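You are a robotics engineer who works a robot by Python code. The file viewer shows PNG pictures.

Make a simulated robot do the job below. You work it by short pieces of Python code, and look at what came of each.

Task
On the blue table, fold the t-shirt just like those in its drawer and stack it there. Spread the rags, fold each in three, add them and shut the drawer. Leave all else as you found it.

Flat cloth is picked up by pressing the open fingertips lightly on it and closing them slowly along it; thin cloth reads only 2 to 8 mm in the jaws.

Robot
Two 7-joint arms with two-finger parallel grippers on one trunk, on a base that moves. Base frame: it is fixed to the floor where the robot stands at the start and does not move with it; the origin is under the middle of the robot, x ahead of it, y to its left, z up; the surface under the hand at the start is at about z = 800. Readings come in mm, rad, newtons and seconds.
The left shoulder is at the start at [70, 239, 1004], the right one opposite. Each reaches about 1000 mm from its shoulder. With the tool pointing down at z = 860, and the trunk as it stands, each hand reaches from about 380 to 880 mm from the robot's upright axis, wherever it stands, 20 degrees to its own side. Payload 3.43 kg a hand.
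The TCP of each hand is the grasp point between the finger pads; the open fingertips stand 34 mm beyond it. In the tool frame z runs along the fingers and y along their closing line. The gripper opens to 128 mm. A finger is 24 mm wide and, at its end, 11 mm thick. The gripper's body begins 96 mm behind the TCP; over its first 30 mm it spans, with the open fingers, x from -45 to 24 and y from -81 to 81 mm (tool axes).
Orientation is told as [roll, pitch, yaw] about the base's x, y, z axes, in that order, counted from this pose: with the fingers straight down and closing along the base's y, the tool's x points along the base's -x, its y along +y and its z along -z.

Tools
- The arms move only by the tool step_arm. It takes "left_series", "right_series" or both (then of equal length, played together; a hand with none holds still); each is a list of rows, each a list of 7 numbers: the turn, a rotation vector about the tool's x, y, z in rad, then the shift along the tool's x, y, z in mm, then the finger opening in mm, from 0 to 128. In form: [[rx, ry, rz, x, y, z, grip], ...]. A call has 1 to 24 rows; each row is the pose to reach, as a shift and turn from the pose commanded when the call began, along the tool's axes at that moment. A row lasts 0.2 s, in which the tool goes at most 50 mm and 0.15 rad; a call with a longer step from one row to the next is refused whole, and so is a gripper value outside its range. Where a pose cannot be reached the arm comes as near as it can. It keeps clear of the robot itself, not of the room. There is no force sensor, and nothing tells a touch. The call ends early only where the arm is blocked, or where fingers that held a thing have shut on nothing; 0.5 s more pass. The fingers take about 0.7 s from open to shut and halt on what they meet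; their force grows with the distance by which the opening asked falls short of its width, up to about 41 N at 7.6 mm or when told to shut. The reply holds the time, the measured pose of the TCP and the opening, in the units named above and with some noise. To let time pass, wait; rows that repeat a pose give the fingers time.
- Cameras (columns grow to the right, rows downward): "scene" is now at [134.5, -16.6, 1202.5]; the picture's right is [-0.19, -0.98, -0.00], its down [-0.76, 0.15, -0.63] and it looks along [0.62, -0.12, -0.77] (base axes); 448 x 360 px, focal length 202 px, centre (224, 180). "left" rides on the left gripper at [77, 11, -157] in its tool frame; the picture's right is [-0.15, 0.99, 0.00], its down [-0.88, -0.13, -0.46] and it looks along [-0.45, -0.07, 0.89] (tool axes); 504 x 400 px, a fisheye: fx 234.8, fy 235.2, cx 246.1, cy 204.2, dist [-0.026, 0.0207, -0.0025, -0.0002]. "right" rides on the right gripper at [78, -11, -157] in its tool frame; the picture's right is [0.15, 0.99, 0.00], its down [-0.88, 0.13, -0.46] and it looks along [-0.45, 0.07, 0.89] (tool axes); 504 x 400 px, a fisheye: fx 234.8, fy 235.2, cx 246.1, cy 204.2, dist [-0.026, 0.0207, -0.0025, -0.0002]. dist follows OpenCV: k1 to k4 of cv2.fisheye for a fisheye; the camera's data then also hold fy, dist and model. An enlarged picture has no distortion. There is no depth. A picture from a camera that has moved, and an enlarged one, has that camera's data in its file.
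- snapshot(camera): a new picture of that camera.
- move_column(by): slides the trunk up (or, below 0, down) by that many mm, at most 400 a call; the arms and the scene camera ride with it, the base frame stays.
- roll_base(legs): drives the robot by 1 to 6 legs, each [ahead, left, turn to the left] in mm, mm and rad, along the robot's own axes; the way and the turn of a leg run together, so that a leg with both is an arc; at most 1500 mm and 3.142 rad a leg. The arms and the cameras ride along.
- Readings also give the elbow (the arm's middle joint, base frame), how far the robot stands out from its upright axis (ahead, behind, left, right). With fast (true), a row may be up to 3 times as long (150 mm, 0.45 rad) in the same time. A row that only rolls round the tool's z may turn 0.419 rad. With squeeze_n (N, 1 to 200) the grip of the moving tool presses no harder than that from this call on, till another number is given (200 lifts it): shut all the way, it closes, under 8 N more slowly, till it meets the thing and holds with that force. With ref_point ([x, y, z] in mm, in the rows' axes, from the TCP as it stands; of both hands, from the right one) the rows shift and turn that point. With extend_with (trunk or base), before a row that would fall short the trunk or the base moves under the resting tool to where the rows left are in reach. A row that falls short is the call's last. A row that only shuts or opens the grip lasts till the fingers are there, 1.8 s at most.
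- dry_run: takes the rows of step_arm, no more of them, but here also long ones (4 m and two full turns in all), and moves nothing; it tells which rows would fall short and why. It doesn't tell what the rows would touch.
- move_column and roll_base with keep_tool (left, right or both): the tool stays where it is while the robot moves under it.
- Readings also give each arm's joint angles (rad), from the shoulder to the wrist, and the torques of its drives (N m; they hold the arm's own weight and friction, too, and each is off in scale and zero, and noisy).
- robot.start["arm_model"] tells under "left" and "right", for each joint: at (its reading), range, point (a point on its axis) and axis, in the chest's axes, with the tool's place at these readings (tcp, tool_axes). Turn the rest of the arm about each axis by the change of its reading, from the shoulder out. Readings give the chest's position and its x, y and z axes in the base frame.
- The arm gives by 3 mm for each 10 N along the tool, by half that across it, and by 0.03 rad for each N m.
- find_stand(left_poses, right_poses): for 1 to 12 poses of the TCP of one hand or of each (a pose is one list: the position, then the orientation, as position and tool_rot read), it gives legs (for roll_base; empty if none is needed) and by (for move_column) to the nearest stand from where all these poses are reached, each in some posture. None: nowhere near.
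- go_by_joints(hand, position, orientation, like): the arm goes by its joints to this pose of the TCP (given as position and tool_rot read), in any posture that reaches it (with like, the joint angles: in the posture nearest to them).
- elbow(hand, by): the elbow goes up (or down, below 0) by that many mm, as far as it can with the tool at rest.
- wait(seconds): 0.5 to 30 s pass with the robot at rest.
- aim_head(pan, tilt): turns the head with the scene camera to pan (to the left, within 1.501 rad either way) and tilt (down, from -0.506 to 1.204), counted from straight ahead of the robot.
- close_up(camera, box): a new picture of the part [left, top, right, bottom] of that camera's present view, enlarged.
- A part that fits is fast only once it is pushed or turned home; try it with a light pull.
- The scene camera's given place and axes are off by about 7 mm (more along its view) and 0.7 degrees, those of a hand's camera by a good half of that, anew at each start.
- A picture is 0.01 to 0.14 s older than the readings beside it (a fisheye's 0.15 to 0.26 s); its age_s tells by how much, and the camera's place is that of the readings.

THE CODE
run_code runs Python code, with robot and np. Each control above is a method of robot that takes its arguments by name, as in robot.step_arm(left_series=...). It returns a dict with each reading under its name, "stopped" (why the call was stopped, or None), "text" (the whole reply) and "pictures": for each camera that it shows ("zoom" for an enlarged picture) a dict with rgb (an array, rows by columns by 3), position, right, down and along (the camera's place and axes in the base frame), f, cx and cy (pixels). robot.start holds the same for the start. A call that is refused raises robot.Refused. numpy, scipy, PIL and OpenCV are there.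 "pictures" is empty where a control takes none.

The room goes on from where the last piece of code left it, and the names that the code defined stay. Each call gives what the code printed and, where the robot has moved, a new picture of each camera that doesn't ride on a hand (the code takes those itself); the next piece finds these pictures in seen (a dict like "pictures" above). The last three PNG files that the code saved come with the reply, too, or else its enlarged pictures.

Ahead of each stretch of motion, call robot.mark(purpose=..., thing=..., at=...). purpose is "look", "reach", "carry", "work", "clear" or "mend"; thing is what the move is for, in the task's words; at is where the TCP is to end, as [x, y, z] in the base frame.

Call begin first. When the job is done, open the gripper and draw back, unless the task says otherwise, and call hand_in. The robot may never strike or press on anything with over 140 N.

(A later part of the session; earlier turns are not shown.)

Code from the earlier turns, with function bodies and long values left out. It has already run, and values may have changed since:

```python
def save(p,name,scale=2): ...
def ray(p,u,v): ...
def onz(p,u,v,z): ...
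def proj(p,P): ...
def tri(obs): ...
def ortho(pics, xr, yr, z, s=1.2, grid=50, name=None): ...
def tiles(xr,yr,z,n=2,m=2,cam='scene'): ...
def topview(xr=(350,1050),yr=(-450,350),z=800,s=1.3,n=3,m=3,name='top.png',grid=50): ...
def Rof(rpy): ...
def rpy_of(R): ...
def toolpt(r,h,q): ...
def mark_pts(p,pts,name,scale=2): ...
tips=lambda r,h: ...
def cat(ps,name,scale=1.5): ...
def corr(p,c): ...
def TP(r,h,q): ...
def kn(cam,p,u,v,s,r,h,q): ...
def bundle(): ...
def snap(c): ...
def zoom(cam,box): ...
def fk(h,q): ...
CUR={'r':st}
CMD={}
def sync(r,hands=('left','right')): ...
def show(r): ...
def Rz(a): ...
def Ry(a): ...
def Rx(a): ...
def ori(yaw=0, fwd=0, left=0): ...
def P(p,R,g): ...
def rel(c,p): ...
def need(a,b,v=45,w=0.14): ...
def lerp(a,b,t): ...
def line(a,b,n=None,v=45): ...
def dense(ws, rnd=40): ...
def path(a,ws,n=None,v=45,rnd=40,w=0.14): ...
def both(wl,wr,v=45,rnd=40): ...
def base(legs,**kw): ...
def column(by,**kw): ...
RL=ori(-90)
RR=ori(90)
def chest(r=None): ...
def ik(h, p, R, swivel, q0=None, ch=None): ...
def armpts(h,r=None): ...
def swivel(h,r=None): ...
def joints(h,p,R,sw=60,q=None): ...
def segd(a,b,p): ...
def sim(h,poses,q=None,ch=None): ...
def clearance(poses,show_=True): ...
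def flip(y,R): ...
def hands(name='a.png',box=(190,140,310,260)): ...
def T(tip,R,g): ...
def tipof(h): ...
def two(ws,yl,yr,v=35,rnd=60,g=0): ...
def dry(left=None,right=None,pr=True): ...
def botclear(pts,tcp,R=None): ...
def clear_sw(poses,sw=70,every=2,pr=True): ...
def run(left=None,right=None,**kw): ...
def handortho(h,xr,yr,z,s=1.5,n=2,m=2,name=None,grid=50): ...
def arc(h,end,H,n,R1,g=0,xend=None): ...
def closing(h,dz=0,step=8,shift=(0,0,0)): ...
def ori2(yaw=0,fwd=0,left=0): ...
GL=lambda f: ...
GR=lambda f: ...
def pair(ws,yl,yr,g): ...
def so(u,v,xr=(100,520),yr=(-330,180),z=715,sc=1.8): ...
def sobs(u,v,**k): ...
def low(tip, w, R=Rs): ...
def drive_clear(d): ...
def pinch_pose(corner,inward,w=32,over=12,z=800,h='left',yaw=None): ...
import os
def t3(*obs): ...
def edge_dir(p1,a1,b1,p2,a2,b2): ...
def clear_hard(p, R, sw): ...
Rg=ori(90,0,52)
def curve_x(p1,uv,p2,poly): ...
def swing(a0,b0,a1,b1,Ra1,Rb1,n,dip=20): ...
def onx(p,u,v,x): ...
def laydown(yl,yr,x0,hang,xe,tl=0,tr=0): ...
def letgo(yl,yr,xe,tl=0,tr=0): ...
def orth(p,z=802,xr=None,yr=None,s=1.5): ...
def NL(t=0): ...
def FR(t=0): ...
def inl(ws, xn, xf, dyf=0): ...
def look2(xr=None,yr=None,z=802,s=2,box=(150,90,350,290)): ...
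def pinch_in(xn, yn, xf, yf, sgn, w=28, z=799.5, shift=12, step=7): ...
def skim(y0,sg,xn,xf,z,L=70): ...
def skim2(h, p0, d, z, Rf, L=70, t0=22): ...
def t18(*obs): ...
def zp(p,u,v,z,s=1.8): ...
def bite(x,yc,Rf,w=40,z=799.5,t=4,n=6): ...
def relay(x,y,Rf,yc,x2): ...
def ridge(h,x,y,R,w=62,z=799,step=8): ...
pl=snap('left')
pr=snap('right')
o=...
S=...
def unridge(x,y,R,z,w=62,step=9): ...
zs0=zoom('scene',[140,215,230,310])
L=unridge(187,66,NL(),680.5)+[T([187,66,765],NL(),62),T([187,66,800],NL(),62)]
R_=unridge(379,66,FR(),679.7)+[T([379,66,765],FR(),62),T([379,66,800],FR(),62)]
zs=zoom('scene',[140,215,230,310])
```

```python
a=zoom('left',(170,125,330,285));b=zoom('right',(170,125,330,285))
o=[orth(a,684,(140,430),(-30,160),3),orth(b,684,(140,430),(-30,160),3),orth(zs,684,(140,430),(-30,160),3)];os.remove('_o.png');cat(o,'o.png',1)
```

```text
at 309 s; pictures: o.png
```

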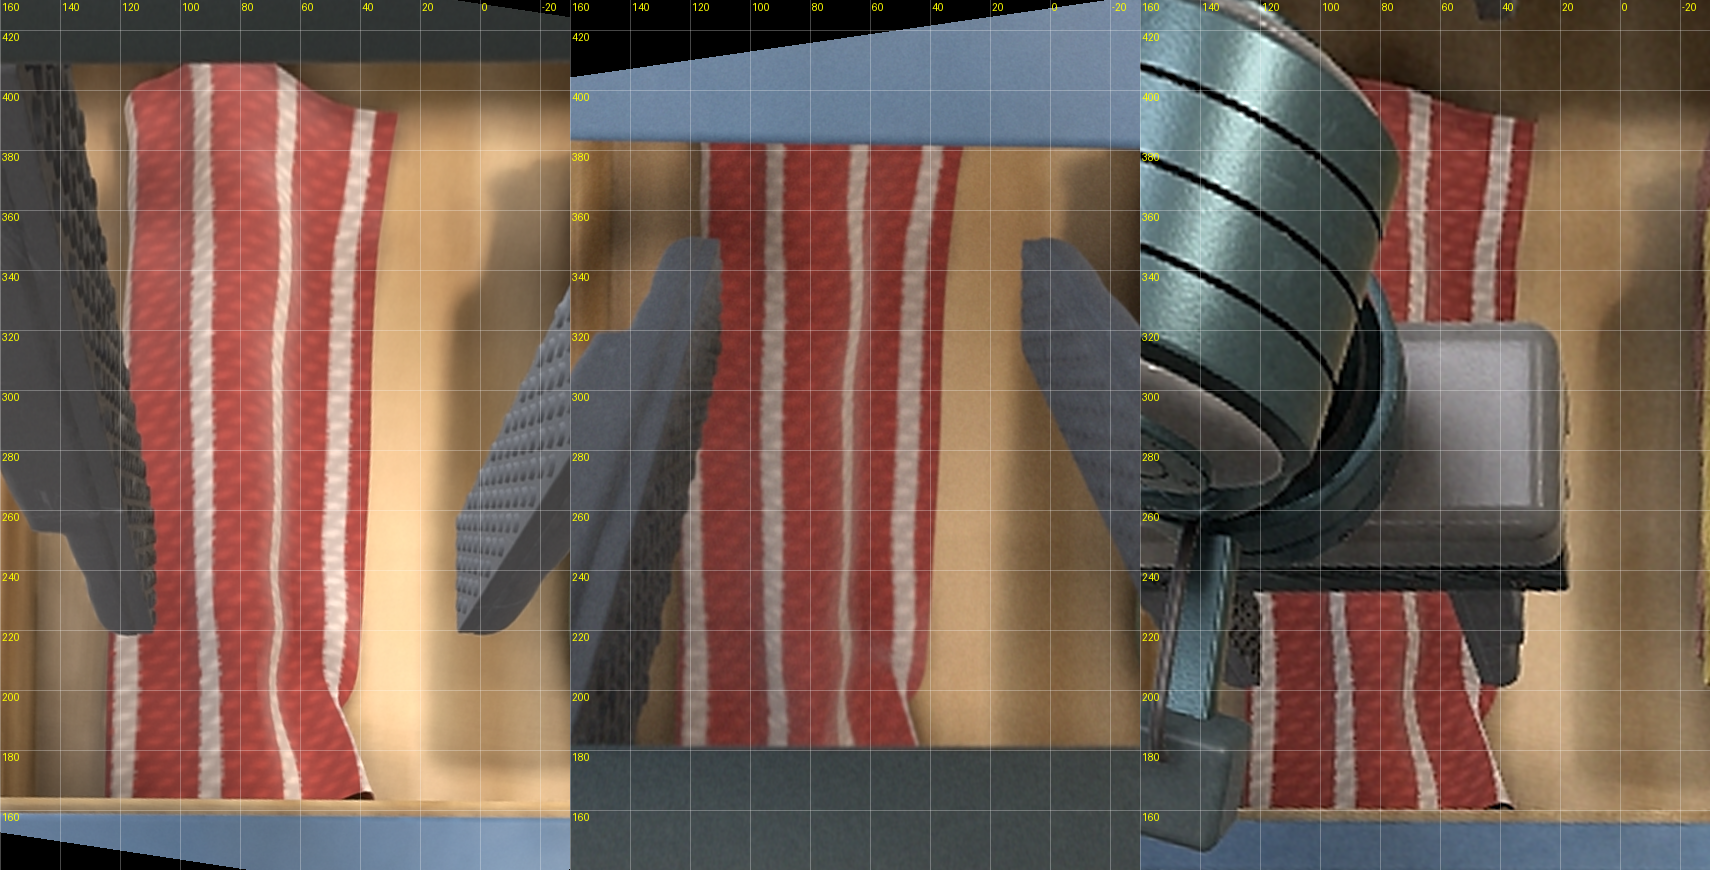

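```python
robot.mark(purpose='mend',thing='flatten the red rag in the drawer',at=[190,80,715])
def spread(h,x,y,R,z,w0,w1):
    s=path(CMD[h],[T([x,y,z+14],R,w0)],n=3)+[T([x,y,z],R,w0)]*2
    s+=[T([x,y,z],R,w) for w in np.linspace(w0,w1,5)[1:]]+[T([x,y,z],R,w1),T([x,y,z+14],R,w1),T([x,y,z+50],R,w1),T([x,y,z+90],R,w1),T([x,y,z+125],R,w1)]
    return s
r=run(left=spread('left',190,81,NL(),680.5,50,76),right=spread('right',372,75,FR(),679.7,52,78))
a=zoom('left',(170,125,330,285));b=zoom('right',(170,125,330,285));zs=zoom('scene',[140,215,230,310])
o=[orth(a,684,(140,430),(-30,160),3),orth(b,684,(140,430),(-30,160),3),orth(zs,684,(140,430),(-30,160),3)];os.remove('_o.png');cat(o,'o.png',1)
```

```text
t 317.1 stopped None base [-152.8, -22.4, 0.006] chest z 1329.6
  left [190.0, 80.8, 839.5] [0.0, 0.0, 0.0] w 76.0 elb [258.0, 403.0, 1145.0] q [1.1, 0.51, -1.91, 2.26, 0.88, -1.43, 1.87] dev [0.0, -0.2, 0.0]
  right [372.1, 74.7, 838.4] [-0.003, -0.002, -3.142] w 77.5 elb [333.0, -232.0, 1219.0] q [1.34, 0.01, -1.97, 1.47, 1.36, -1.15, -1.58] dev [0.1, -0.3, -0.3]
  swivel 91 79 bottle 258
at 317 s; pictures: scene, o.png
```

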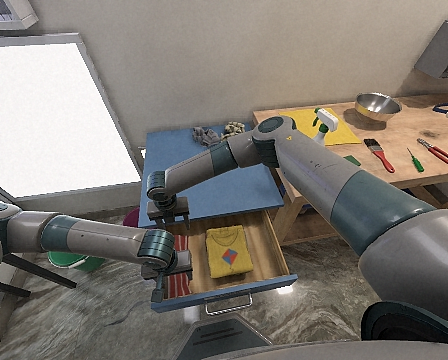

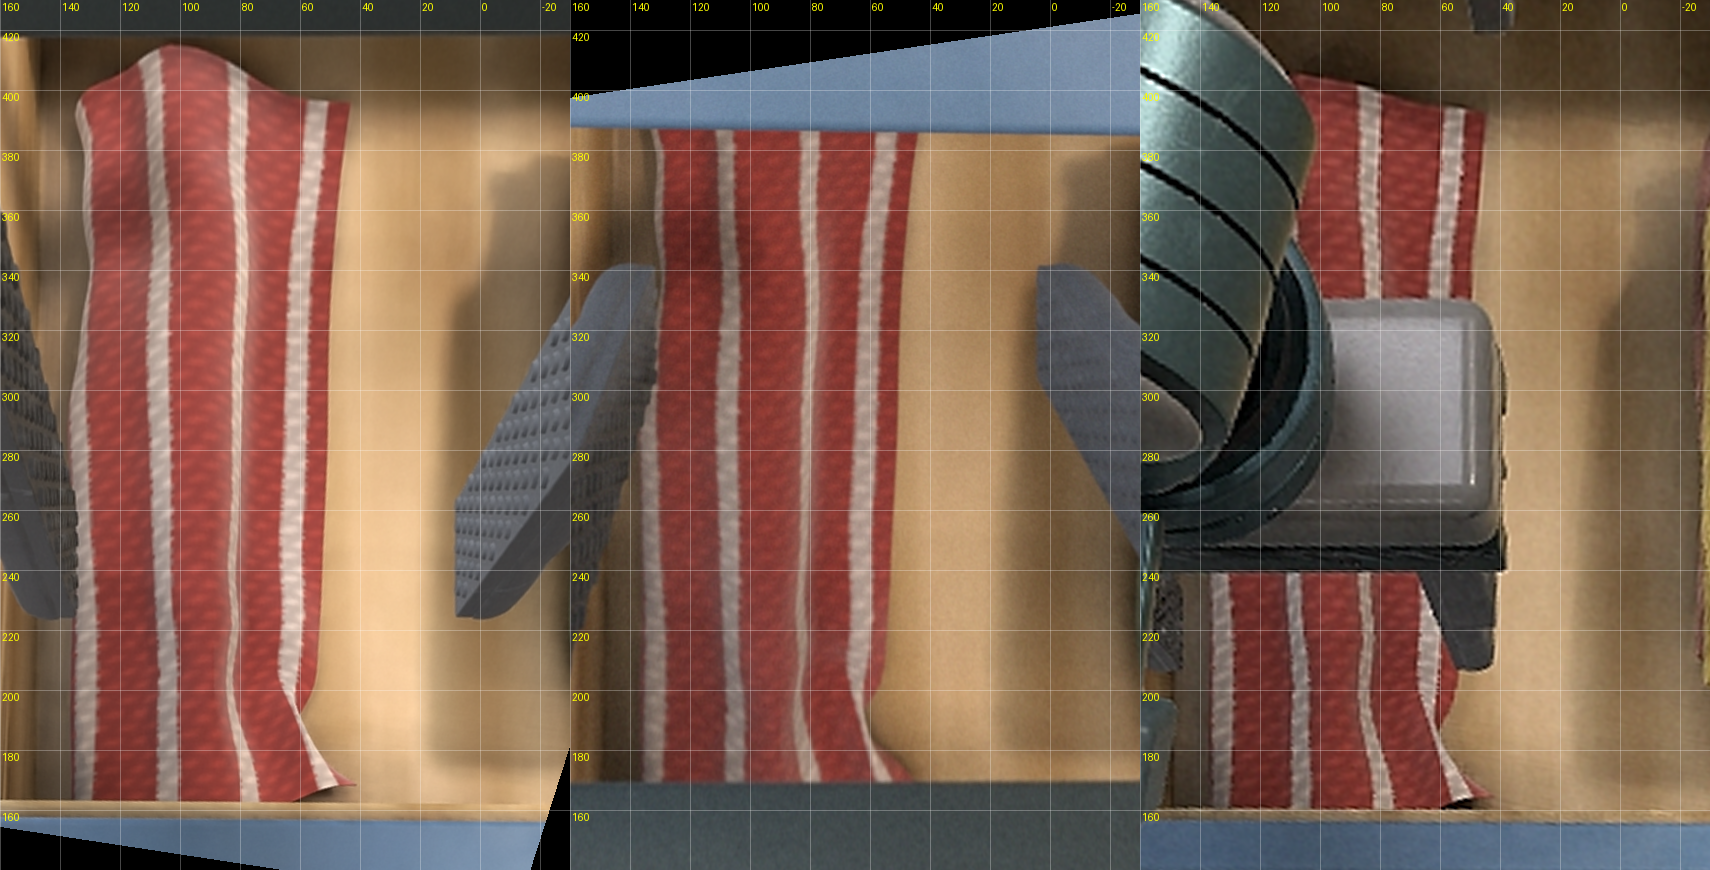

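```python
robot.mark(purpose='mend',thing='flatten the red rag in the drawer',at=[198,85,714])
def down(h,x,y,R,z,w0): return path(CMD[h],[T([x,y,z+16],R,w0)],n=3)+[T([x,y,z+3],R,w0),T([x,y,z],R,w0)]
r=run(left=down('left',198,97,NL(),679.5,44),right=down('right',368,93,FR(),678.7,46))
def outw(x,y,R,z,w0,dw,dy,n=5): return [T([x,y+dy*(i+1)/n,z],R,w0+dw*(i+1)/n) for i in range(n)]+[T([x,y+dy,z],R,w0+dw)]
r=run(left=outw(198,97,NL(),679.5,44,28,-15),right=outw(368,93,FR(),678.7,46,24,-13))
zs=zoom('scene',[150,225,220,300]);a=zoom('left',(170,150,330,310));cat([zs,a],'h.png',1.8)
```

```text
t 318.5 stopped None base [-152.8, -22.4, 0.006] chest z 1329.4
  left [198.4, 96.8, 717.4] [0.007, 0.0, 0.0] w 44.3 elb [225.0, 402.0, 1093.0] q [0.95, 0.51, -1.99, 1.97, 0.74, -1.23, 1.74] dev [0.4, -0.2, 3.9]
  right [368.5, 93.5, 715.7] [-0.004, 0.0, 3.142] w 45.3 elb [294.0, -184.0, 1135.0] q [1.13, -0.11, -2.04, 1.13, 1.3, -1.02, -1.71] dev [0.5, 0.5, 3.0]
  swivel 88 81 bottle 299
t 320.4 stopped None base [-152.8, -22.4, 0.006] chest z 1329.0
  left [198.8, 82.2, 716.8] [0.014, 0.002, 0.0] w 72.8 elb [229.0, 387.0, 1087.0] q [0.94, 0.47, -1.97, 1.95, 0.75, -1.25, 1.75] dev [0.8, 0.2, 3.3]
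  right [368.1, 82.0, 715.3] [-0.014, 0.005, -3.14] w 69.8 elb [298.0, -199.0, 1136.0] q [1.13, -0.07, -2.05, 1.18, 1.27, -1.01, -1.7] dev [0.1, 2.0, 2.6]
  swivel 90 81 bottle 286
at 320 s; pictures: scene, h.png
```

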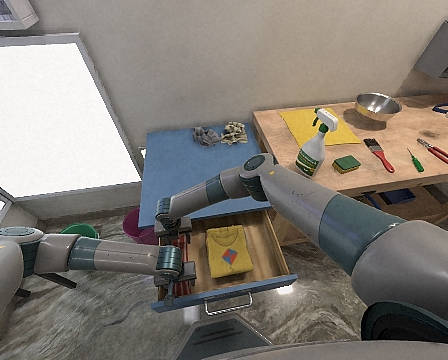

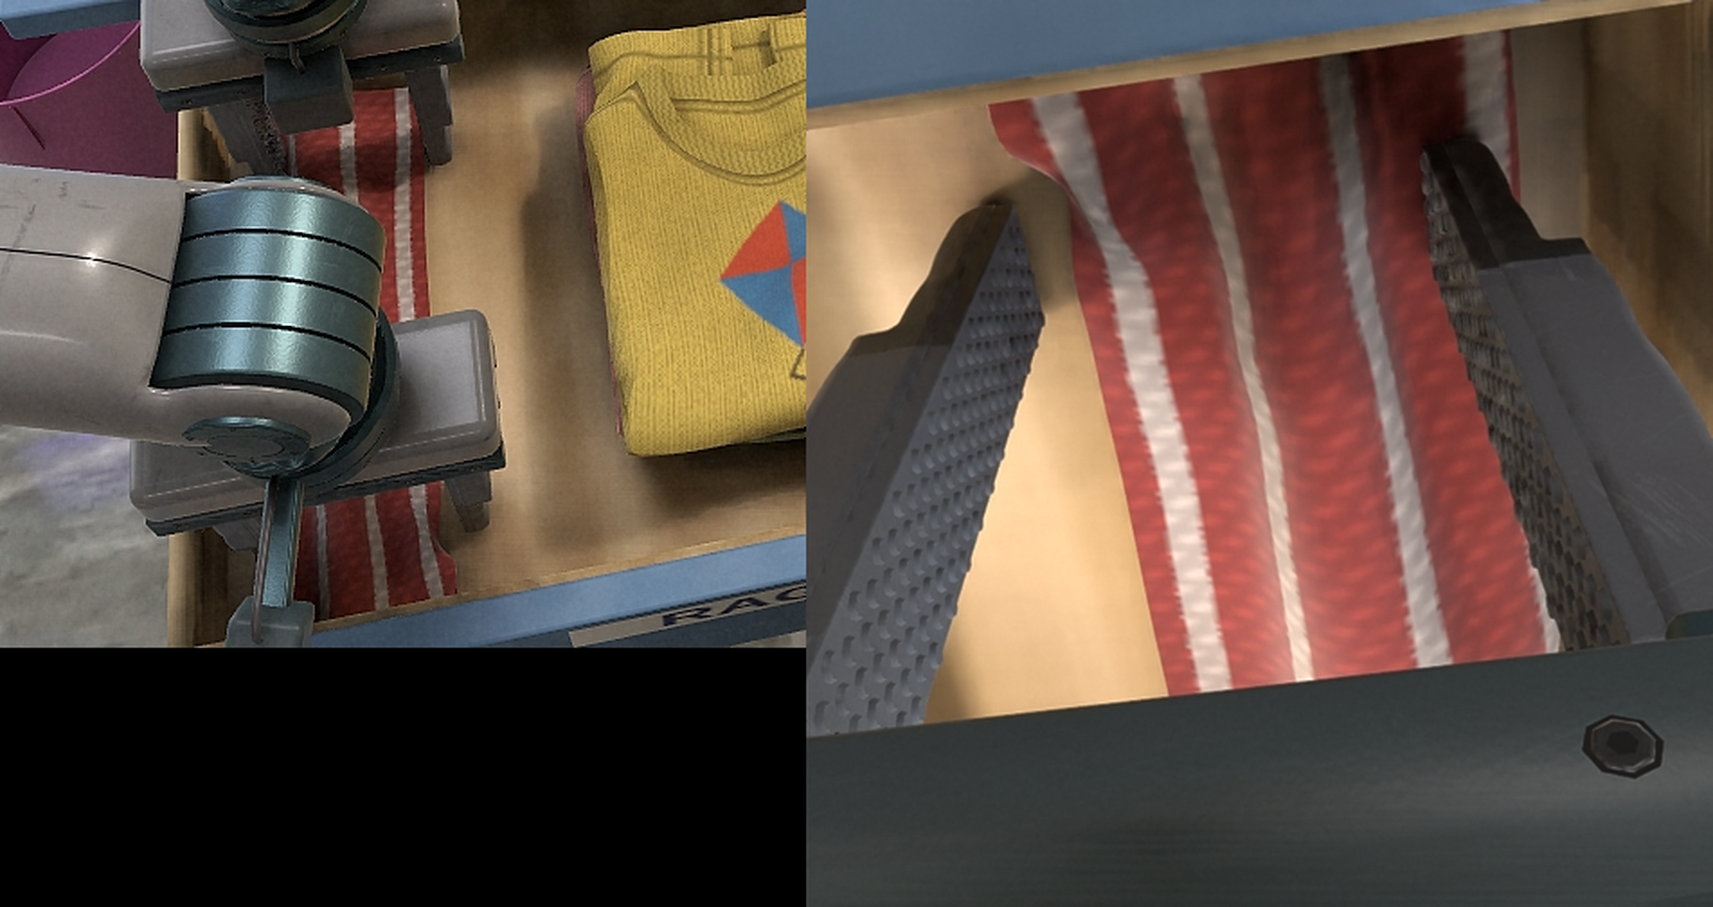

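```python
a0=a;zs0=zs
robot.mark(purpose='mend',thing='edge of the red rag, to refold it',at=[186,64,716])
L=[T([198,82,698],NL(),72),T([194,72,716],NL(),50),T([188,62,722],NL(),30)]
R_=[T([368,80,698],FR(),70),T([371,73,716],FR(),50),T([373,66,722],FR(),30)]
r=run(left=L,right=R_)
zs=zoom('scene',[150,225,220,300]);a=zoom('left',(170,150,330,310));cat([zs,a],'h.png',1.8)
```

```text
t 321.6 stopped None base [-152.8, -22.5, 0.006] chest z 1328.1
  left [188.3, 62.6, 756.2] [0.005, -0.002, 0.002] w 30.1 elb [241.0, 378.0, 1096.0] q [0.98, 0.45, -1.96, 2.06, 0.77, -1.34, 1.82] dev [0.3, 0.6, 0.2]
  right [373.2, 65.9, 756.3] [0.002, 0.002, -3.14] w 30.1 elb [316.0, -220.0, 1169.0] q [1.22, -0.02, -2.04, 1.32, 1.3, -1.05, -1.64] dev [0.2, -0.1, 0.3]
  swivel 93 78 bottle 267
at 322 s; pictures: scene, h.png
```

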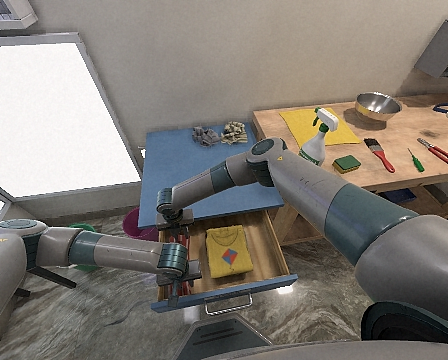

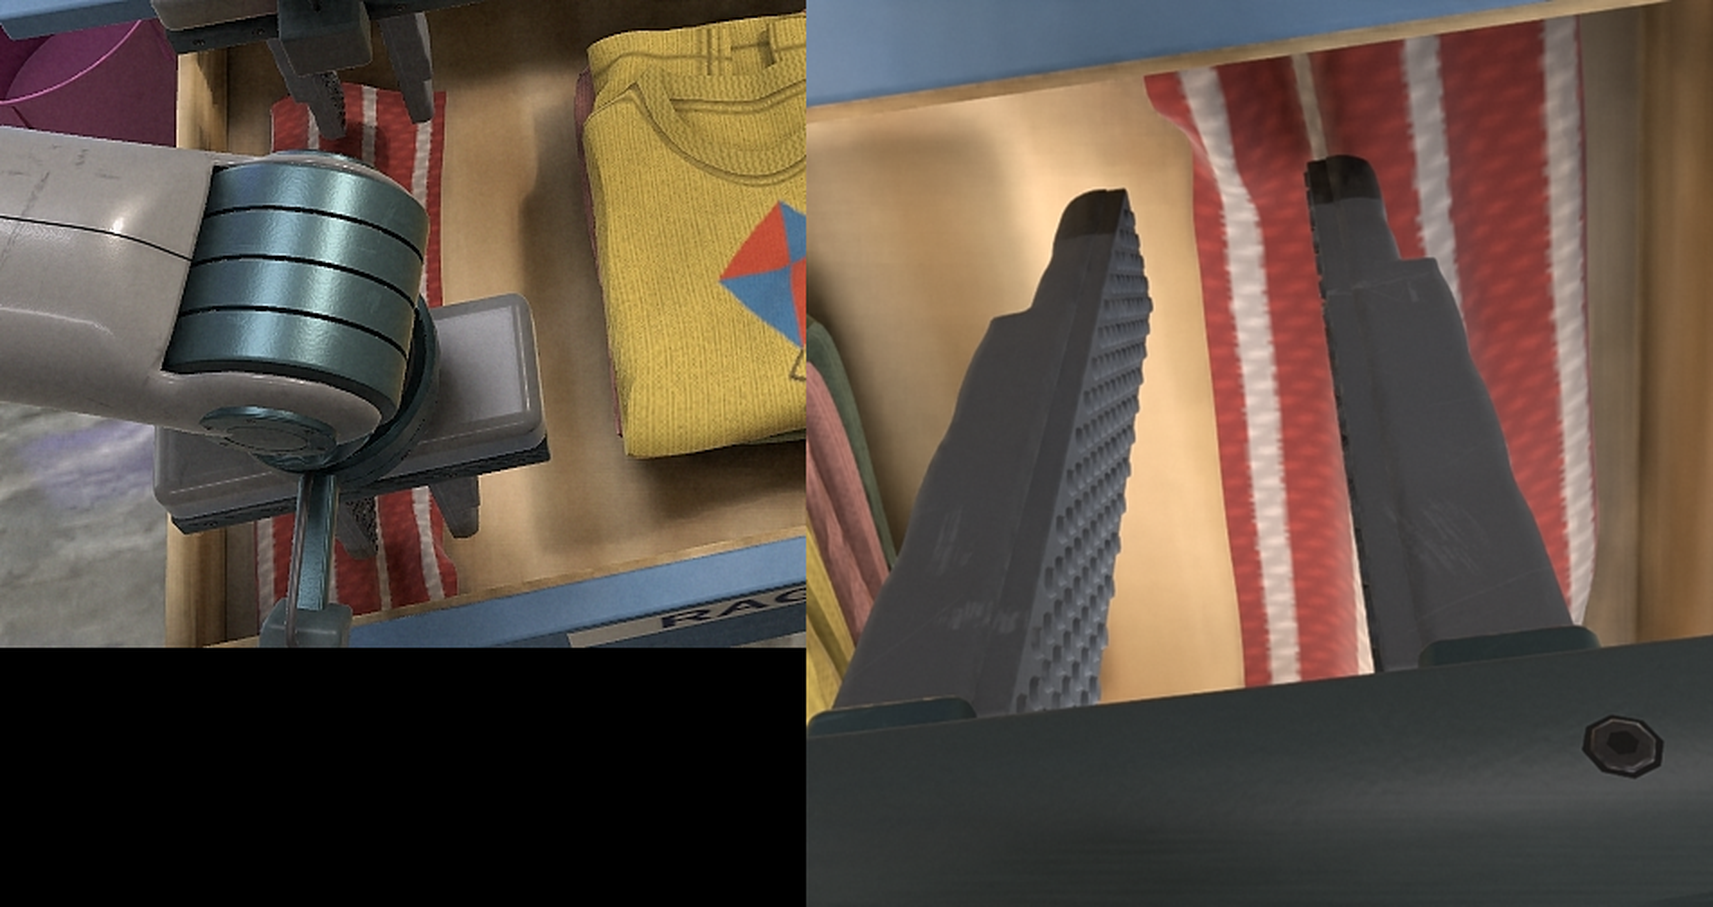

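```python
print('bump',t18((a0,1000-806,143),(a,1152-806,105)),'dent',t18((a0,1068-806,192),(a,1192-806,148)),'s11 kink',t18((a0,1135-806,262),(a,1252-806,200)))
for uv in [(1145,78),(1192,148),(1195,220),(1215,430),(1243,685)]: print(zp(a,uv[0]-806,uv[1],681))
for uv in [(447,92),(445,150),(443,230)]: print('scene edge',zp(zs,*uv,681))
# profile of the arch from the stripes: lateral parallax between the two left-camera views
def plane_line(p,a,b):
    o,d1=ray(p,a[0]/1.8,a[1]/1.8);_,d2=ray(p,b[0]/1.8,b[1]/1.8);n=np.cross(d1,d2);return n,n@o
def stripe(x,*views):
    A=[];B=[]
    for p,a_,b_ in views: n,c=plane_line(p,a_,b_);A.append(n[1:]);B.append(c-n[0]*x)
    return np.linalg.solve(A,B).round(1)
print('s11',stripe(260,(a0,(1150-806,360),(1213-806,688)),(a,(1252-806,300),(1283-806,680))))
print('s9',stripe(215,(a0,(1345-806,170),(1385-806,400)),(a,(1425-806,90),(1440-806,250))))
print('s10',stripe(185,(a0,(1188-806,85),(1215-806,210)),(a,(1302-806,58),(1317-806,150))))
```

```text
bump (array([170.6,  51.5, 698.3]), [0.4, 0.4]) dent (array([188.4,  55.5, 675.4]), [0.7, 0.7]) s11 kink (array([194.4,  67.5, 695.3]), [1.2, 1.2])
[169.7, 49.1, 681.0]
[185.7, 55.9, 681.0]
[201.7, 53.9, 681.0]
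[254.7, 49.7, 681.0]
[334.9, 44.4, 681.0]
scene edge [391.4, 37.9, 681.0]
scene edge [360.7, 41.4, 681.0]
scene edge [320.3, 45.5, 681.0]
s11 [ 59.8 652.6]
s9 [106.5 666.1]
s10 [ 81.2 682.3]
at 322 s; pictures: none, as the robot has not moved
```

```python
robot.mark(purpose='mend',thing='edge of the red rag, to refold it',at=[177,64,718])
L=[T([180,62,703],NL(2),30),T([177,62,690],NL(4),30),T([177,62,683],NL(5),30),T([177,62,683],NL(5),30)]+[T([177,62+d,683],NL(5),g) for d,g in ((1,24),(2,18),(3,12),(4,6),(4,0),(4,0))]
R_=[T([373,64,703],FR(2),28),T([373,64,690],FR(4),28),T([373,64,679.5],FR(4),28),T([373,64,679.5],FR(4),28)]+[T([373,64+d,679.5],FR(4),g) for d,g in ((1,23),(3,17),(5,12),(7,6),(8,0),(8,0))]
r=run(left=L,right=R_)
zs=zoom('scene',[150,225,220,300]);a=zoom('left',(170,150,330,310));cat([zs,a],'h.png',1.8)
```

```text
t 323.8 stopped None base [-152.8, -22.4, 0.006] chest z 1328.0
  left [177.6, 62.6, 717.2] [0.087, 0.002, 0.002] w 1.9 elb [237.0, 351.0, 1074.0] q [0.93, 0.38, -2.0, 1.95, 0.76, -1.36, 1.83] dev [0.6, -0.4, 0.3]
  right [374.0, 69.1, 715.0] [-0.068, 0.0, -3.14] w 0.0 elb [302.0, -223.0, 1137.1] q [1.14, -0.02, -2.04, 1.23, 1.27, -0.95, -1.71] dev [1.0, -0.5, 1.6]
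  swivel 94 80 bottle 265
at 324 s; pictures: scene, h.png
```

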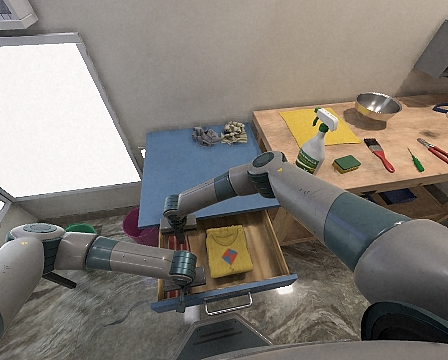

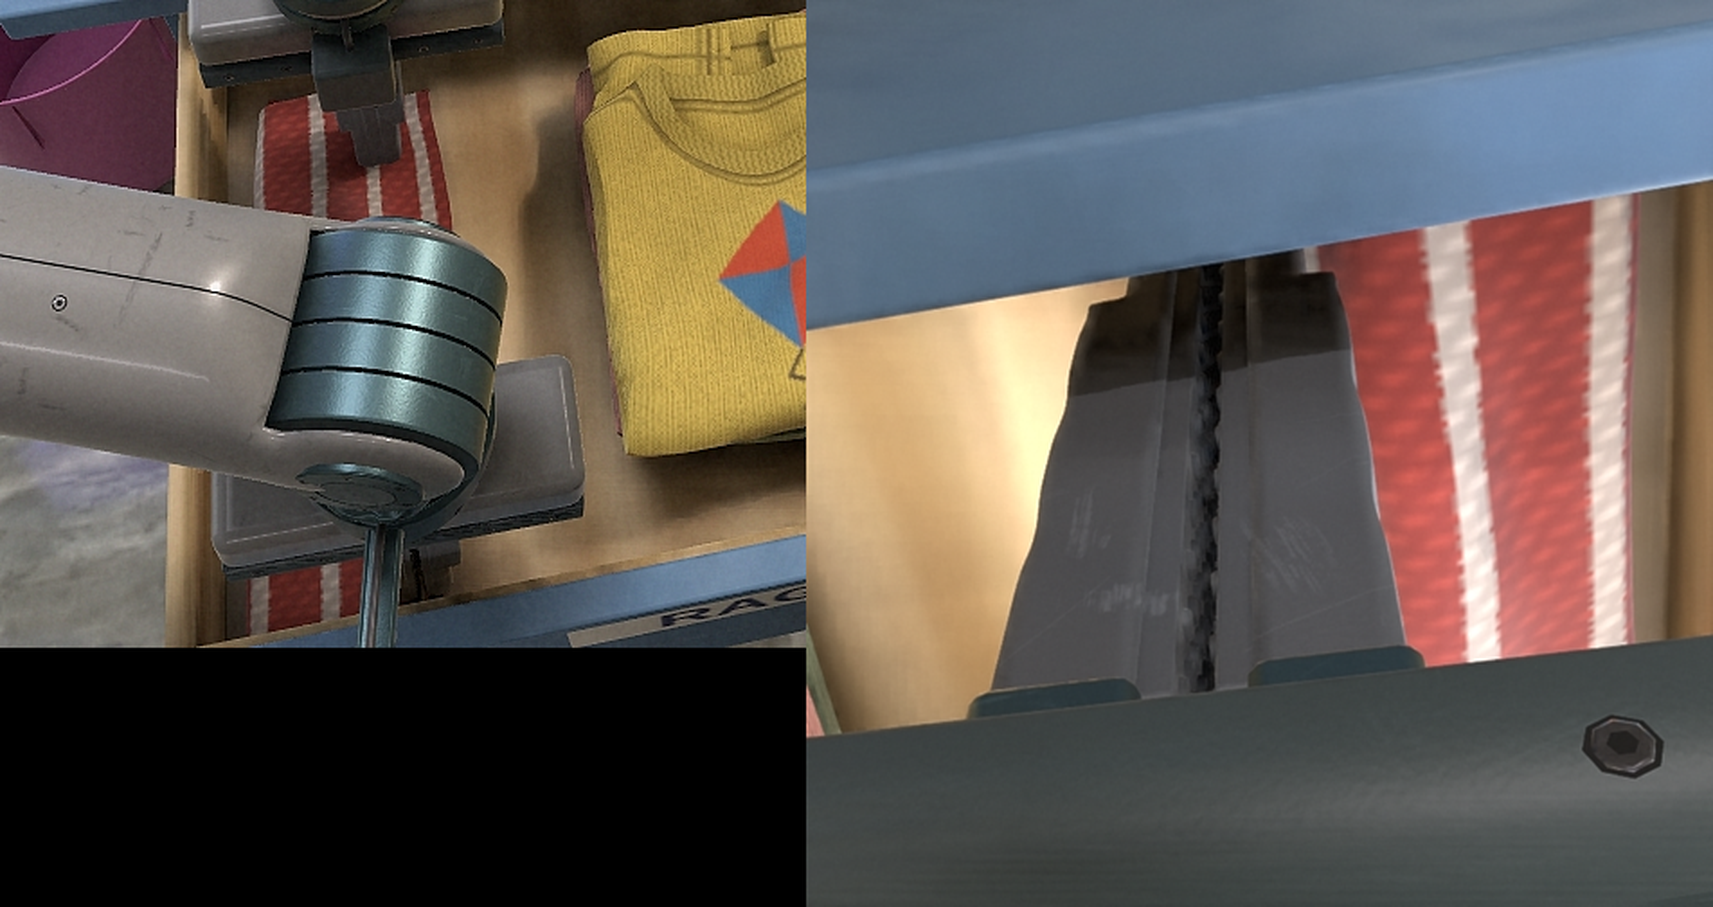

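```python
wl=[T([182,66,760],NL(),0),T([235,85,920],ori(-10),0),T([300,100,1100],ori(-55),0),T([400,110,1260],RL,0)]
wr=[T([372,66,790],FR(),20),T([380,-60,900],ori(150),40),T([400,-130,1020],ori(105,0,25),50),T([415,-90,1080],ori(90,0,55),50)]
R1=path(CMD['right'],wr,v=45,rnd=70);L1=[CMD['left']]*2+path(CMD['left'],wl,n=len(R1)+1,rnd=70);R1+= [R1[-1]]*3
print(len(L1),len(R1),[int(np.linalg.norm((l[0]-200*l[1][:,2])-(q[0]-200*q[1][:,2]))) for l,q in zip(L1,R1)])
print(max(need(L1[i],L1[i+1],50,.15) for i in range(len(L1)-1)))
robot.mark(purpose='mend',thing='lift the red rag out to refold it',at=[400,110,1294])
r=run(left=L1,right=R1)
robot.wait(seconds=1.5)
ps=snap('scene');pr=snap('right');cat([ps,pr],'h.png',2)
```

```text
20 20 [200, 212, 211, 211, 214, 222, 235, 250, 267, 287, 308, 330, 352, 373, 393, 413, 435, 448, 463, 481]
0.7837115625326833
t 329.2 stopped None base [-152.8, -22.4, 0.006] chest z 1328.9
  left [399.5, 109.6, 1294.6] [0.002, 0.002, -1.571] w 1.9 elb [276.0, 418.0, 1456.0] q [1.9, 0.55, -1.46, 1.81, 1.91, -1.77, -0.27] dev [-0.5, -0.4, 0.6]
  right [414.9, -117.9, 1099.5] [0.005, -0.958, 1.569] w 49.9 elb [202.0, -576.0, 1259.0] q [1.32, 0.91, -1.47, 1.9, 2.07, -0.78, -0.88] dev [-0.1, -0.0, -0.0]
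  swivel 90 92 bottle 145
at 331 s; pictures: scene, h.png
```

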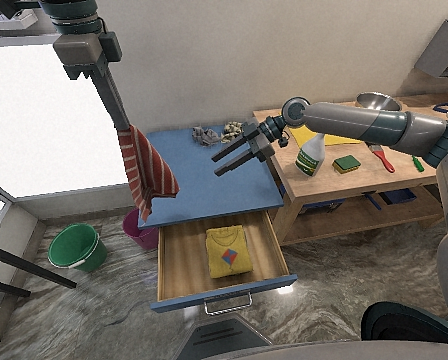

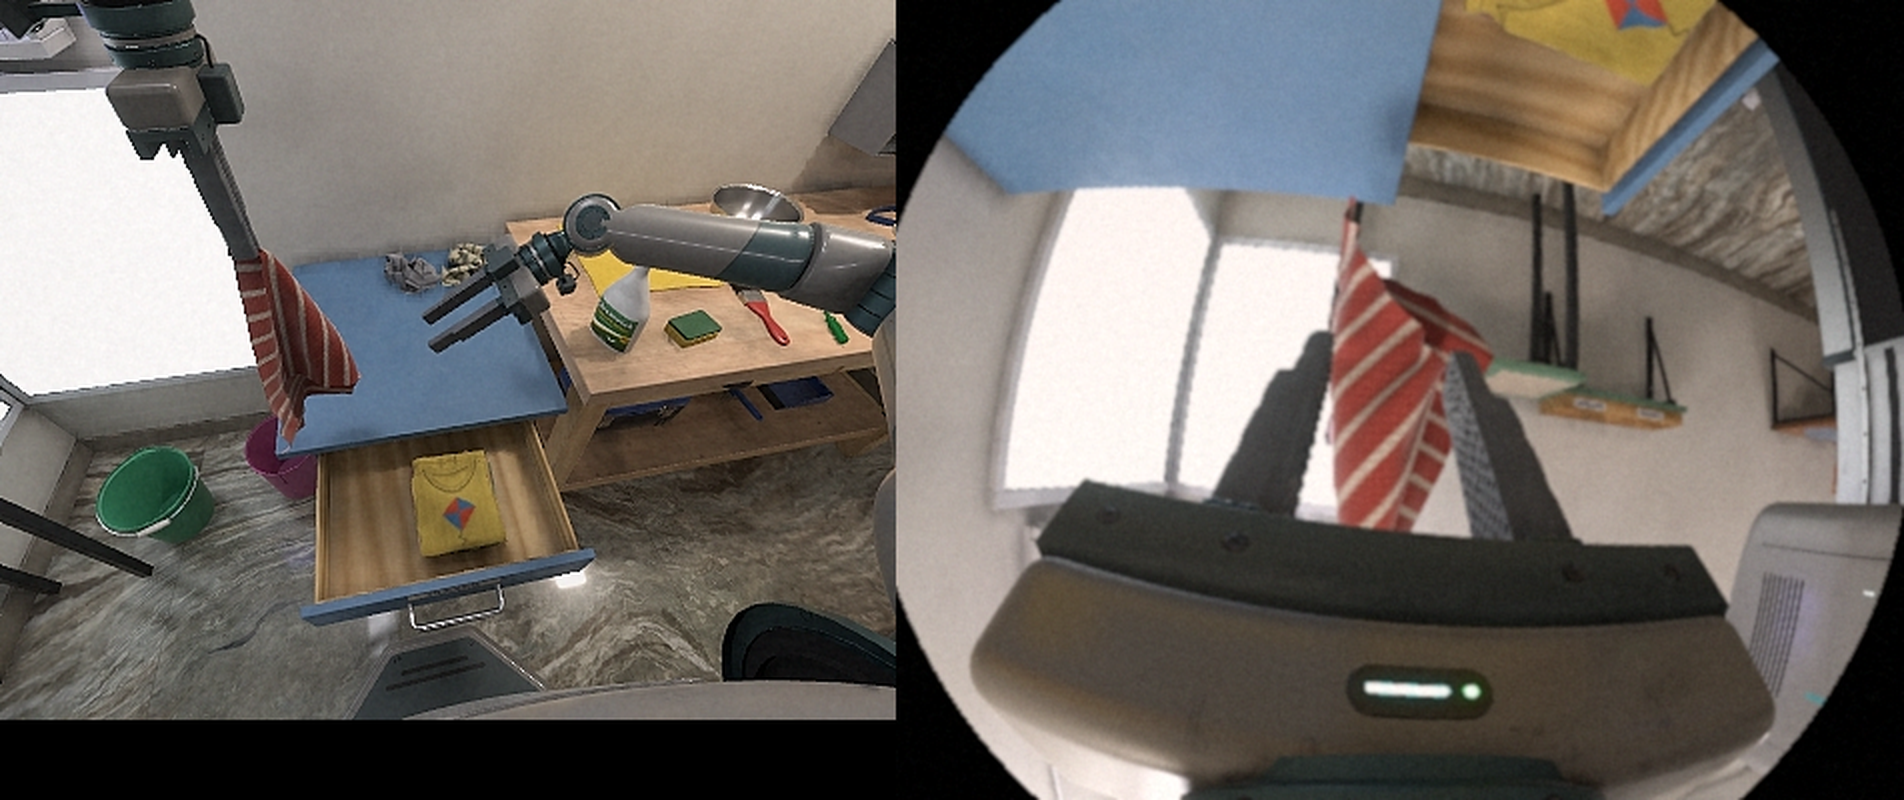

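```python
zr=zoom('right',[195,90,315,210]);zs=zoom('scene',[115,140,205,230]);zl=zoom('left',[190,110,300,220])
save(zr,'zr.png',2);save(zs,'zs.png',2);save(zl,'zl.png',2)
```

```text
at 333 s; pictures: zr.png, zs.png, zl.png
```

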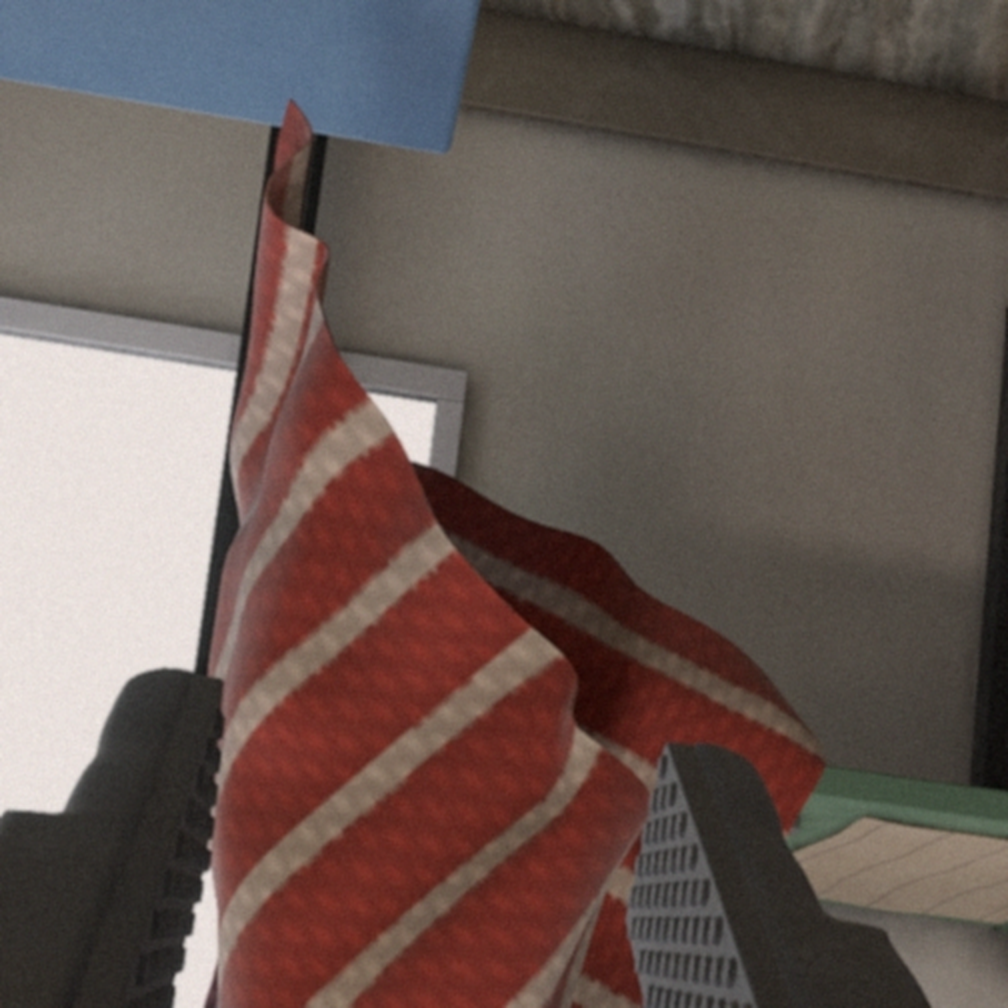

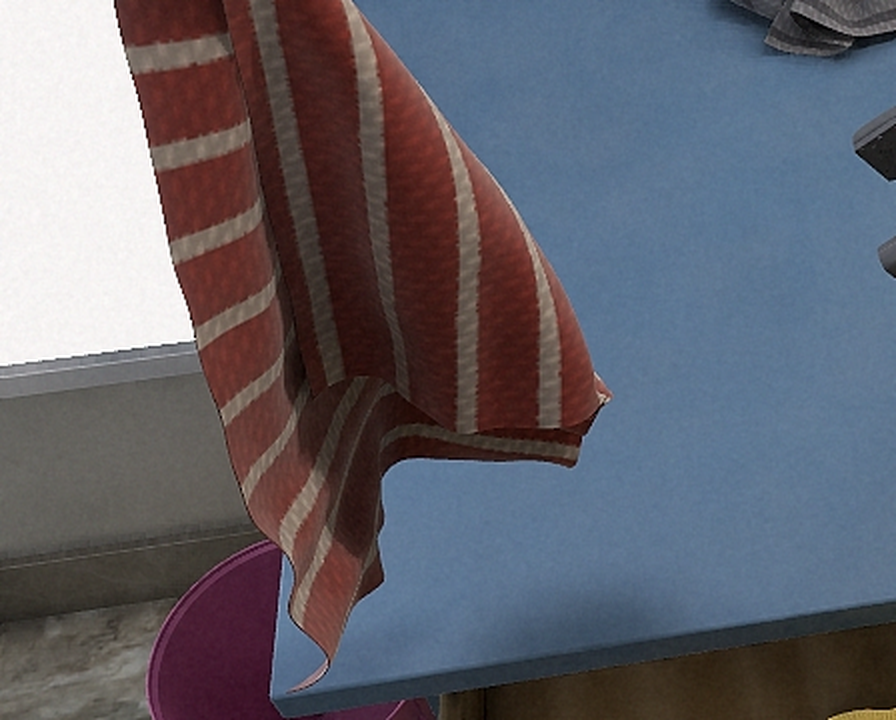

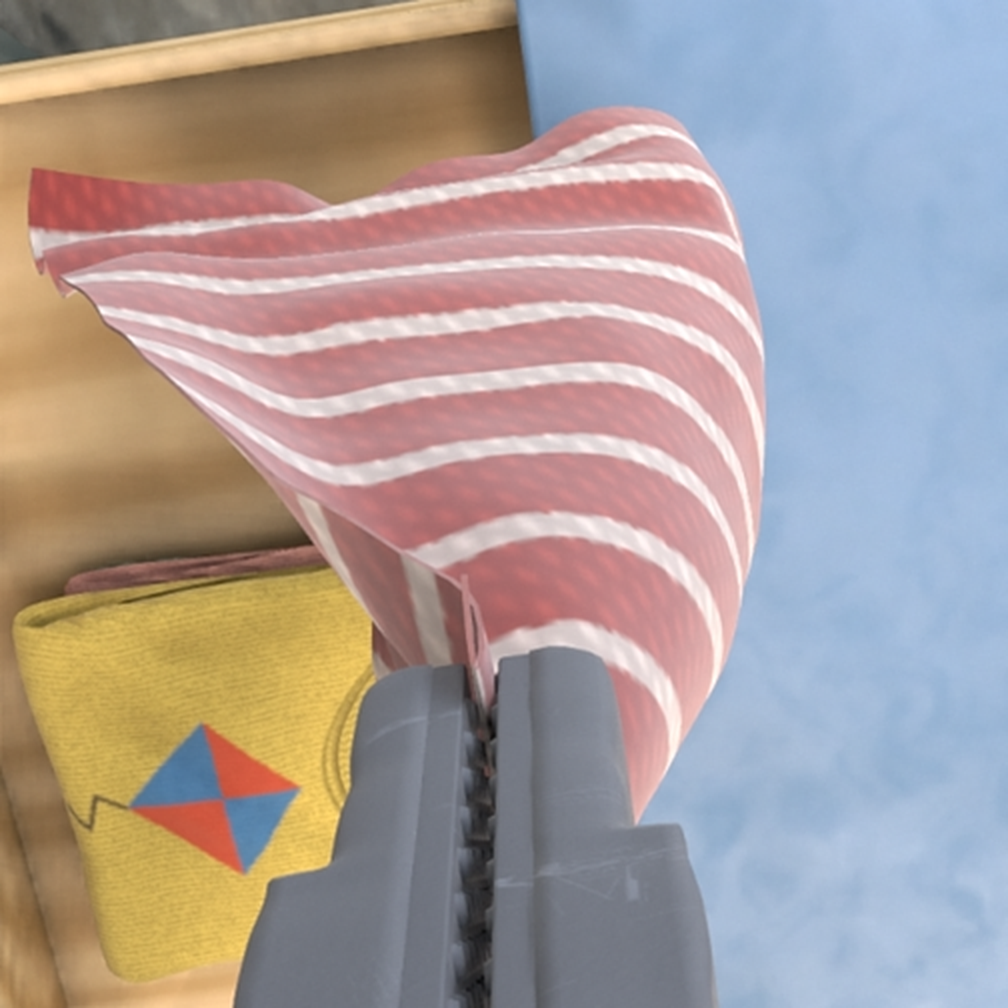

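```python
C=t3((zs,290,692),(zl,32,168));print('C',C)
print('D',t3((zs,577,465),(zr,291,99)))
print('s1',t3((zs,293,615),(zl,32,240)))
A=tipof('left');print(A)
for uv in [(32,168),(150,182),(270,180),(330,205),(450,157)]: print(onz(zl,uv[0]/2,uv[1]/2,C[0][2]).round())
o,d=ray(zs,313/2,393/2)
for L_ in (215,225,235):
    t=np.roots([1,2*d@(o-A),(o-A)@(o-A)-L_**2]);print('B?',[(o+d*x).round().tolist() for x in t.real])
```

```text
C (array([299.6, 148.6, 991.6]), [0.3, 0.3])
D (array([452.7,  57.5, 896.1]), [1.6, 1.6])
s1 (array([ 306.4,  137.3, 1030.6]), [1.8, 1.8])
[ 400.  110. 1260.]
[299. 149. 992.]
[324. 142. 992.]
[351. 139. 992.]
[363. 131. 992.]
[391. 137. 992.]
B? [[393.0, 130.0, 1046.0], [196.0, 46.0, 1282.0]]
B? [[401.0, 133.0, 1036.0], [188.0, 42.0, 1292.0]]
B? [[409.0, 137.0, 1027.0], [180.0, 39.0, 1301.0]]
at 333 s; pictures: none, as the robot has not moved
```

```python
def SWL(p=70): return ori2(-90,p,0)
def SWR(p=70): return ori2(90,p,0)
def test_base(bx):
    d=np.array([bx-CUR['r']['robot x, y, heading'][0],0,0])
    sets={'far':([T([712,135,860],RL,30),T([712,135,800],RL,30)],[T([712,-55,860],RR,30),T([712,-55,800],RR,30)]),
          'sand':([T([500,135,900],RL,30),T([375,135,830],SWL(50),76),T([405,135,805],SWL(),76)],[T([500,-55,900],RR,30),T([375,-55,830],SWR(50),76),T([405,-55,805],SWR(),76)]),
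          'drawer':([T([400,135,920],RL,0),T([260,160,900],ori(-45),0),T([185,125,880],NL(),0),T([185,125,770],NL(),0),T([185,35,690],NL(20),0)],[T([400,-55,920],RR,0),T([395,25,900],ori(135),0),T([375,125,880],FR(),0),T([375,125,770],FR(),0),T([375,35,690],FR(20),0)])}
    for k,(l,r_) in sets.items():
        print(bx,k,end=' ');dry([P(p[0]-d,p[1],p[2]) for p in l],[P(p[0]-d,p[1],p[2]) for p in r_])
for bx in (-80,-50,-10): test_base(bx)
```

```text
-80 far DRY left hand would fall short: row 2 (row 2: the arm is stretched; short by 4.0 mm and 0.0 rad; the last pose is in reach with the trunk moved by -50.0 mm; with extend_with the robot looks for a place from which the rows are in reach)
right hand would fall short: row 1, 2 (row 1: the arm is stretched; short by 5.0 mm and 0.017 rad; the last pose is in reach with the trunk moved by -100.0 mm; with extend_with the robot looks for a place from which the rows are in reach)
-80 sand DRY every row is in reach
-80 drawer DRY left hand would fall short: row 3, 4 (row 3: joint 4 at its end (1 is at the shoulder); short by 72.0 mm and 0.663 rad; another posture of the arm reaches the last pose; with extend_with the robot looks for a place from which the rows are in reach)
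-50 far DRY every row is in reach
-50 sand DRY every row is in reach
-50 drawer DRY left hand would fall short: row 2, 3, 4 (row 2: joint 4 at its end (1 is at the shoulder); short by 25.0 mm and 0.14 rad; another posture of the arm reaches the last pose; with extend_with the robot looks for a place from which the rows are in reach)
-10 far DRY every row is in reach
-10 sand DRY every row is in reach
-10 drawer DRY left hand would fall short: row 2, 3, 4 (row 2: joint 4 at its end (1 is at the shoulder); short by 67.0 mm and 0.367 rad; another posture of the arm reaches the last pose; with extend_with the robot looks for a place from which the rows are in reach)
right hand would fall short: row 3, 4 (row 3: the arm would meet the other arm; short by 34.0 mm and 0.262 rad; another posture of the arm reaches the last pose; with extend_with the robot looks for a place from which the rows are in reach)
at 333 s; pictures: scene
```

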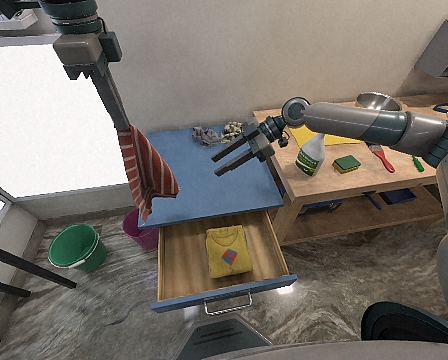

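```python
def FL(t=0): return ori(-180,0,t)
def NR(t=0): return ori(0,0,t)
def test2(bx):
    d=np.array([bx-CUR['r']['robot x, y, heading'][0],0,0])
    sets={'drawer':([T([400,135,900],RL,0),T([395,70,880],ori(-135),0),T([375,5,860],FL(),0),T([375,5,770],FL(),0),T([375,80,690],FL(-20),0)],[T([400,-55,900],RR,0),T([260,-62,880],ori(45),0),T([185,5,860],NR(),0),T([185,5,770],NR(),0),T([185,80,690],NR(-20),0)]),
     'lay':([T([600,140,1150],ori(0),0),T([715,-70,1040],ori(-45),0),T([715,150,812],ori(-45,0,-30),0)],[T([520,-120,1150],ori(70),0),T([430,-70,1040],ori(0),0),T([430,150,812],ori(0,0,-30),0)]),
     'lay2':([T([600,140,1150],ori(0),0),T([715,160,1040],ori(-45),0),T([715,-60,812],ori(-45,0,30),0)],[T([520,-120,1150],ori(70),0),T([430,160,1040],ori(0),0),T([430,-60,812],ori(0,0,30),0)])}
    for k,(l,r_) in sets.items():
        print(bx,k,end=' ');dry([P(p[0]-d,p[1],p[2]) for p in l],[P(p[0]-d,p[1],p[2]) for p in r_])
for bx in (-50,-20): test2(bx)
```

```text
-50 drawer DRY every row is in reach
-50 lay DRY right hand would fall short: row 3 (row 3: the arm would meet the robot's body; short by 40.0 mm and 0.07 rad; no clear posture reaches the last pose from here; it does with the base 71.0 mm ahead and 71.0 to the left; it does with the tool turned by [0.262, 0.0, 0.0] rad about the base axes; with extend_with the robot looks for a place from which the rows are in reach)
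-50 lay2 DRY left hand would fall short: row 3 (row 3: the arm is stretched; short by 126.0 mm and 0.209 rad; no clear posture reaches the last pose from here; it does with the base 71.0 mm ahead and -71.0 to the left and the trunk moved by -300.0; with extend_with the robot looks for a place from which the rows are in reach)
-20 drawer DRY every row is in reach
-20 lay DRY right hand would fall short: row 3 (row 3: the arm would meet the robot's body; short by 36.0 mm and 0.052 rad; no clear posture reaches the last pose from here; it does with the base 71.0 mm ahead and 71.0 to the left; it does with the tool turned by [0.192, 0.157, -0.087] rad about the base axes; with extend_with the robot looks for a place from which the rows are in reach)
-20 lay2 DRY left hand would fall short: row 3 (row 3: the arm is stretched; short by 84.0 mm and 0.122 rad; no clear posture reaches the last pose from here; it does with the base 71.0 mm ahead and -71.0 to the left and the trunk moved by -150.0; with extend_with the robot looks for a place from which the rows are in reach)
at 333 s; pictures: scene
```

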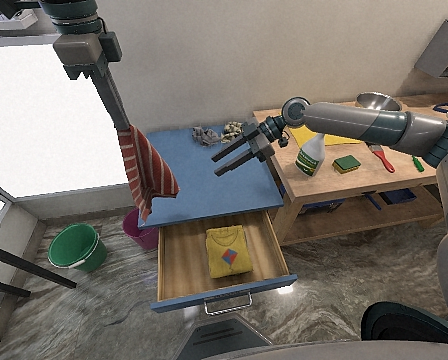

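```python
def smooth(a,b,n): return [lerp(a,b,(lambda t:.35*t+.65*(3*t*t-2*t**3))((i+1)/n)) for i in range(n)]
robot.mark(purpose='mend',thing='second corner of the red rag',at=[399,-52,1083])
L=smooth(CMD['left'],T([420,130,1290],ori(10),0),16);R_=smooth(CMD['right'],T([399,-28,1062],Rg,50),16)
r=run(left=L,right=R_)
robot.wait(seconds=2)
zr=zoom('right',[190,105,320,235]);zs=zoom('scene',[115,140,215,240]);save(zr,'zr.png',2);save(zs,'zs.png',2)
```

```text
t 336.3 stopped None base [-152.8, -22.4, 0.006] chest z 1329.4
  left [419.6, 129.5, 1325.0] [0.004, -0.003, 0.174] w 1.9 elb [250.0, 421.0, 1510.0] q [2.07, 0.56, -1.66, 1.71, 2.01, -1.69, 1.32] dev [-0.4, -0.5, 1.0]
  right [399.1, -55.4, 1082.9] [0.005, -0.911, 1.569] w 49.9 elb [239.0, -540.0, 1267.0] q [1.38, 0.79, -1.59, 1.96, 1.89, -0.67, -0.65] dev [0.1, -0.6, -0.0]
  swivel 81 90 bottle 150
at 339 s; pictures: scene, zr.png, zs.png
```

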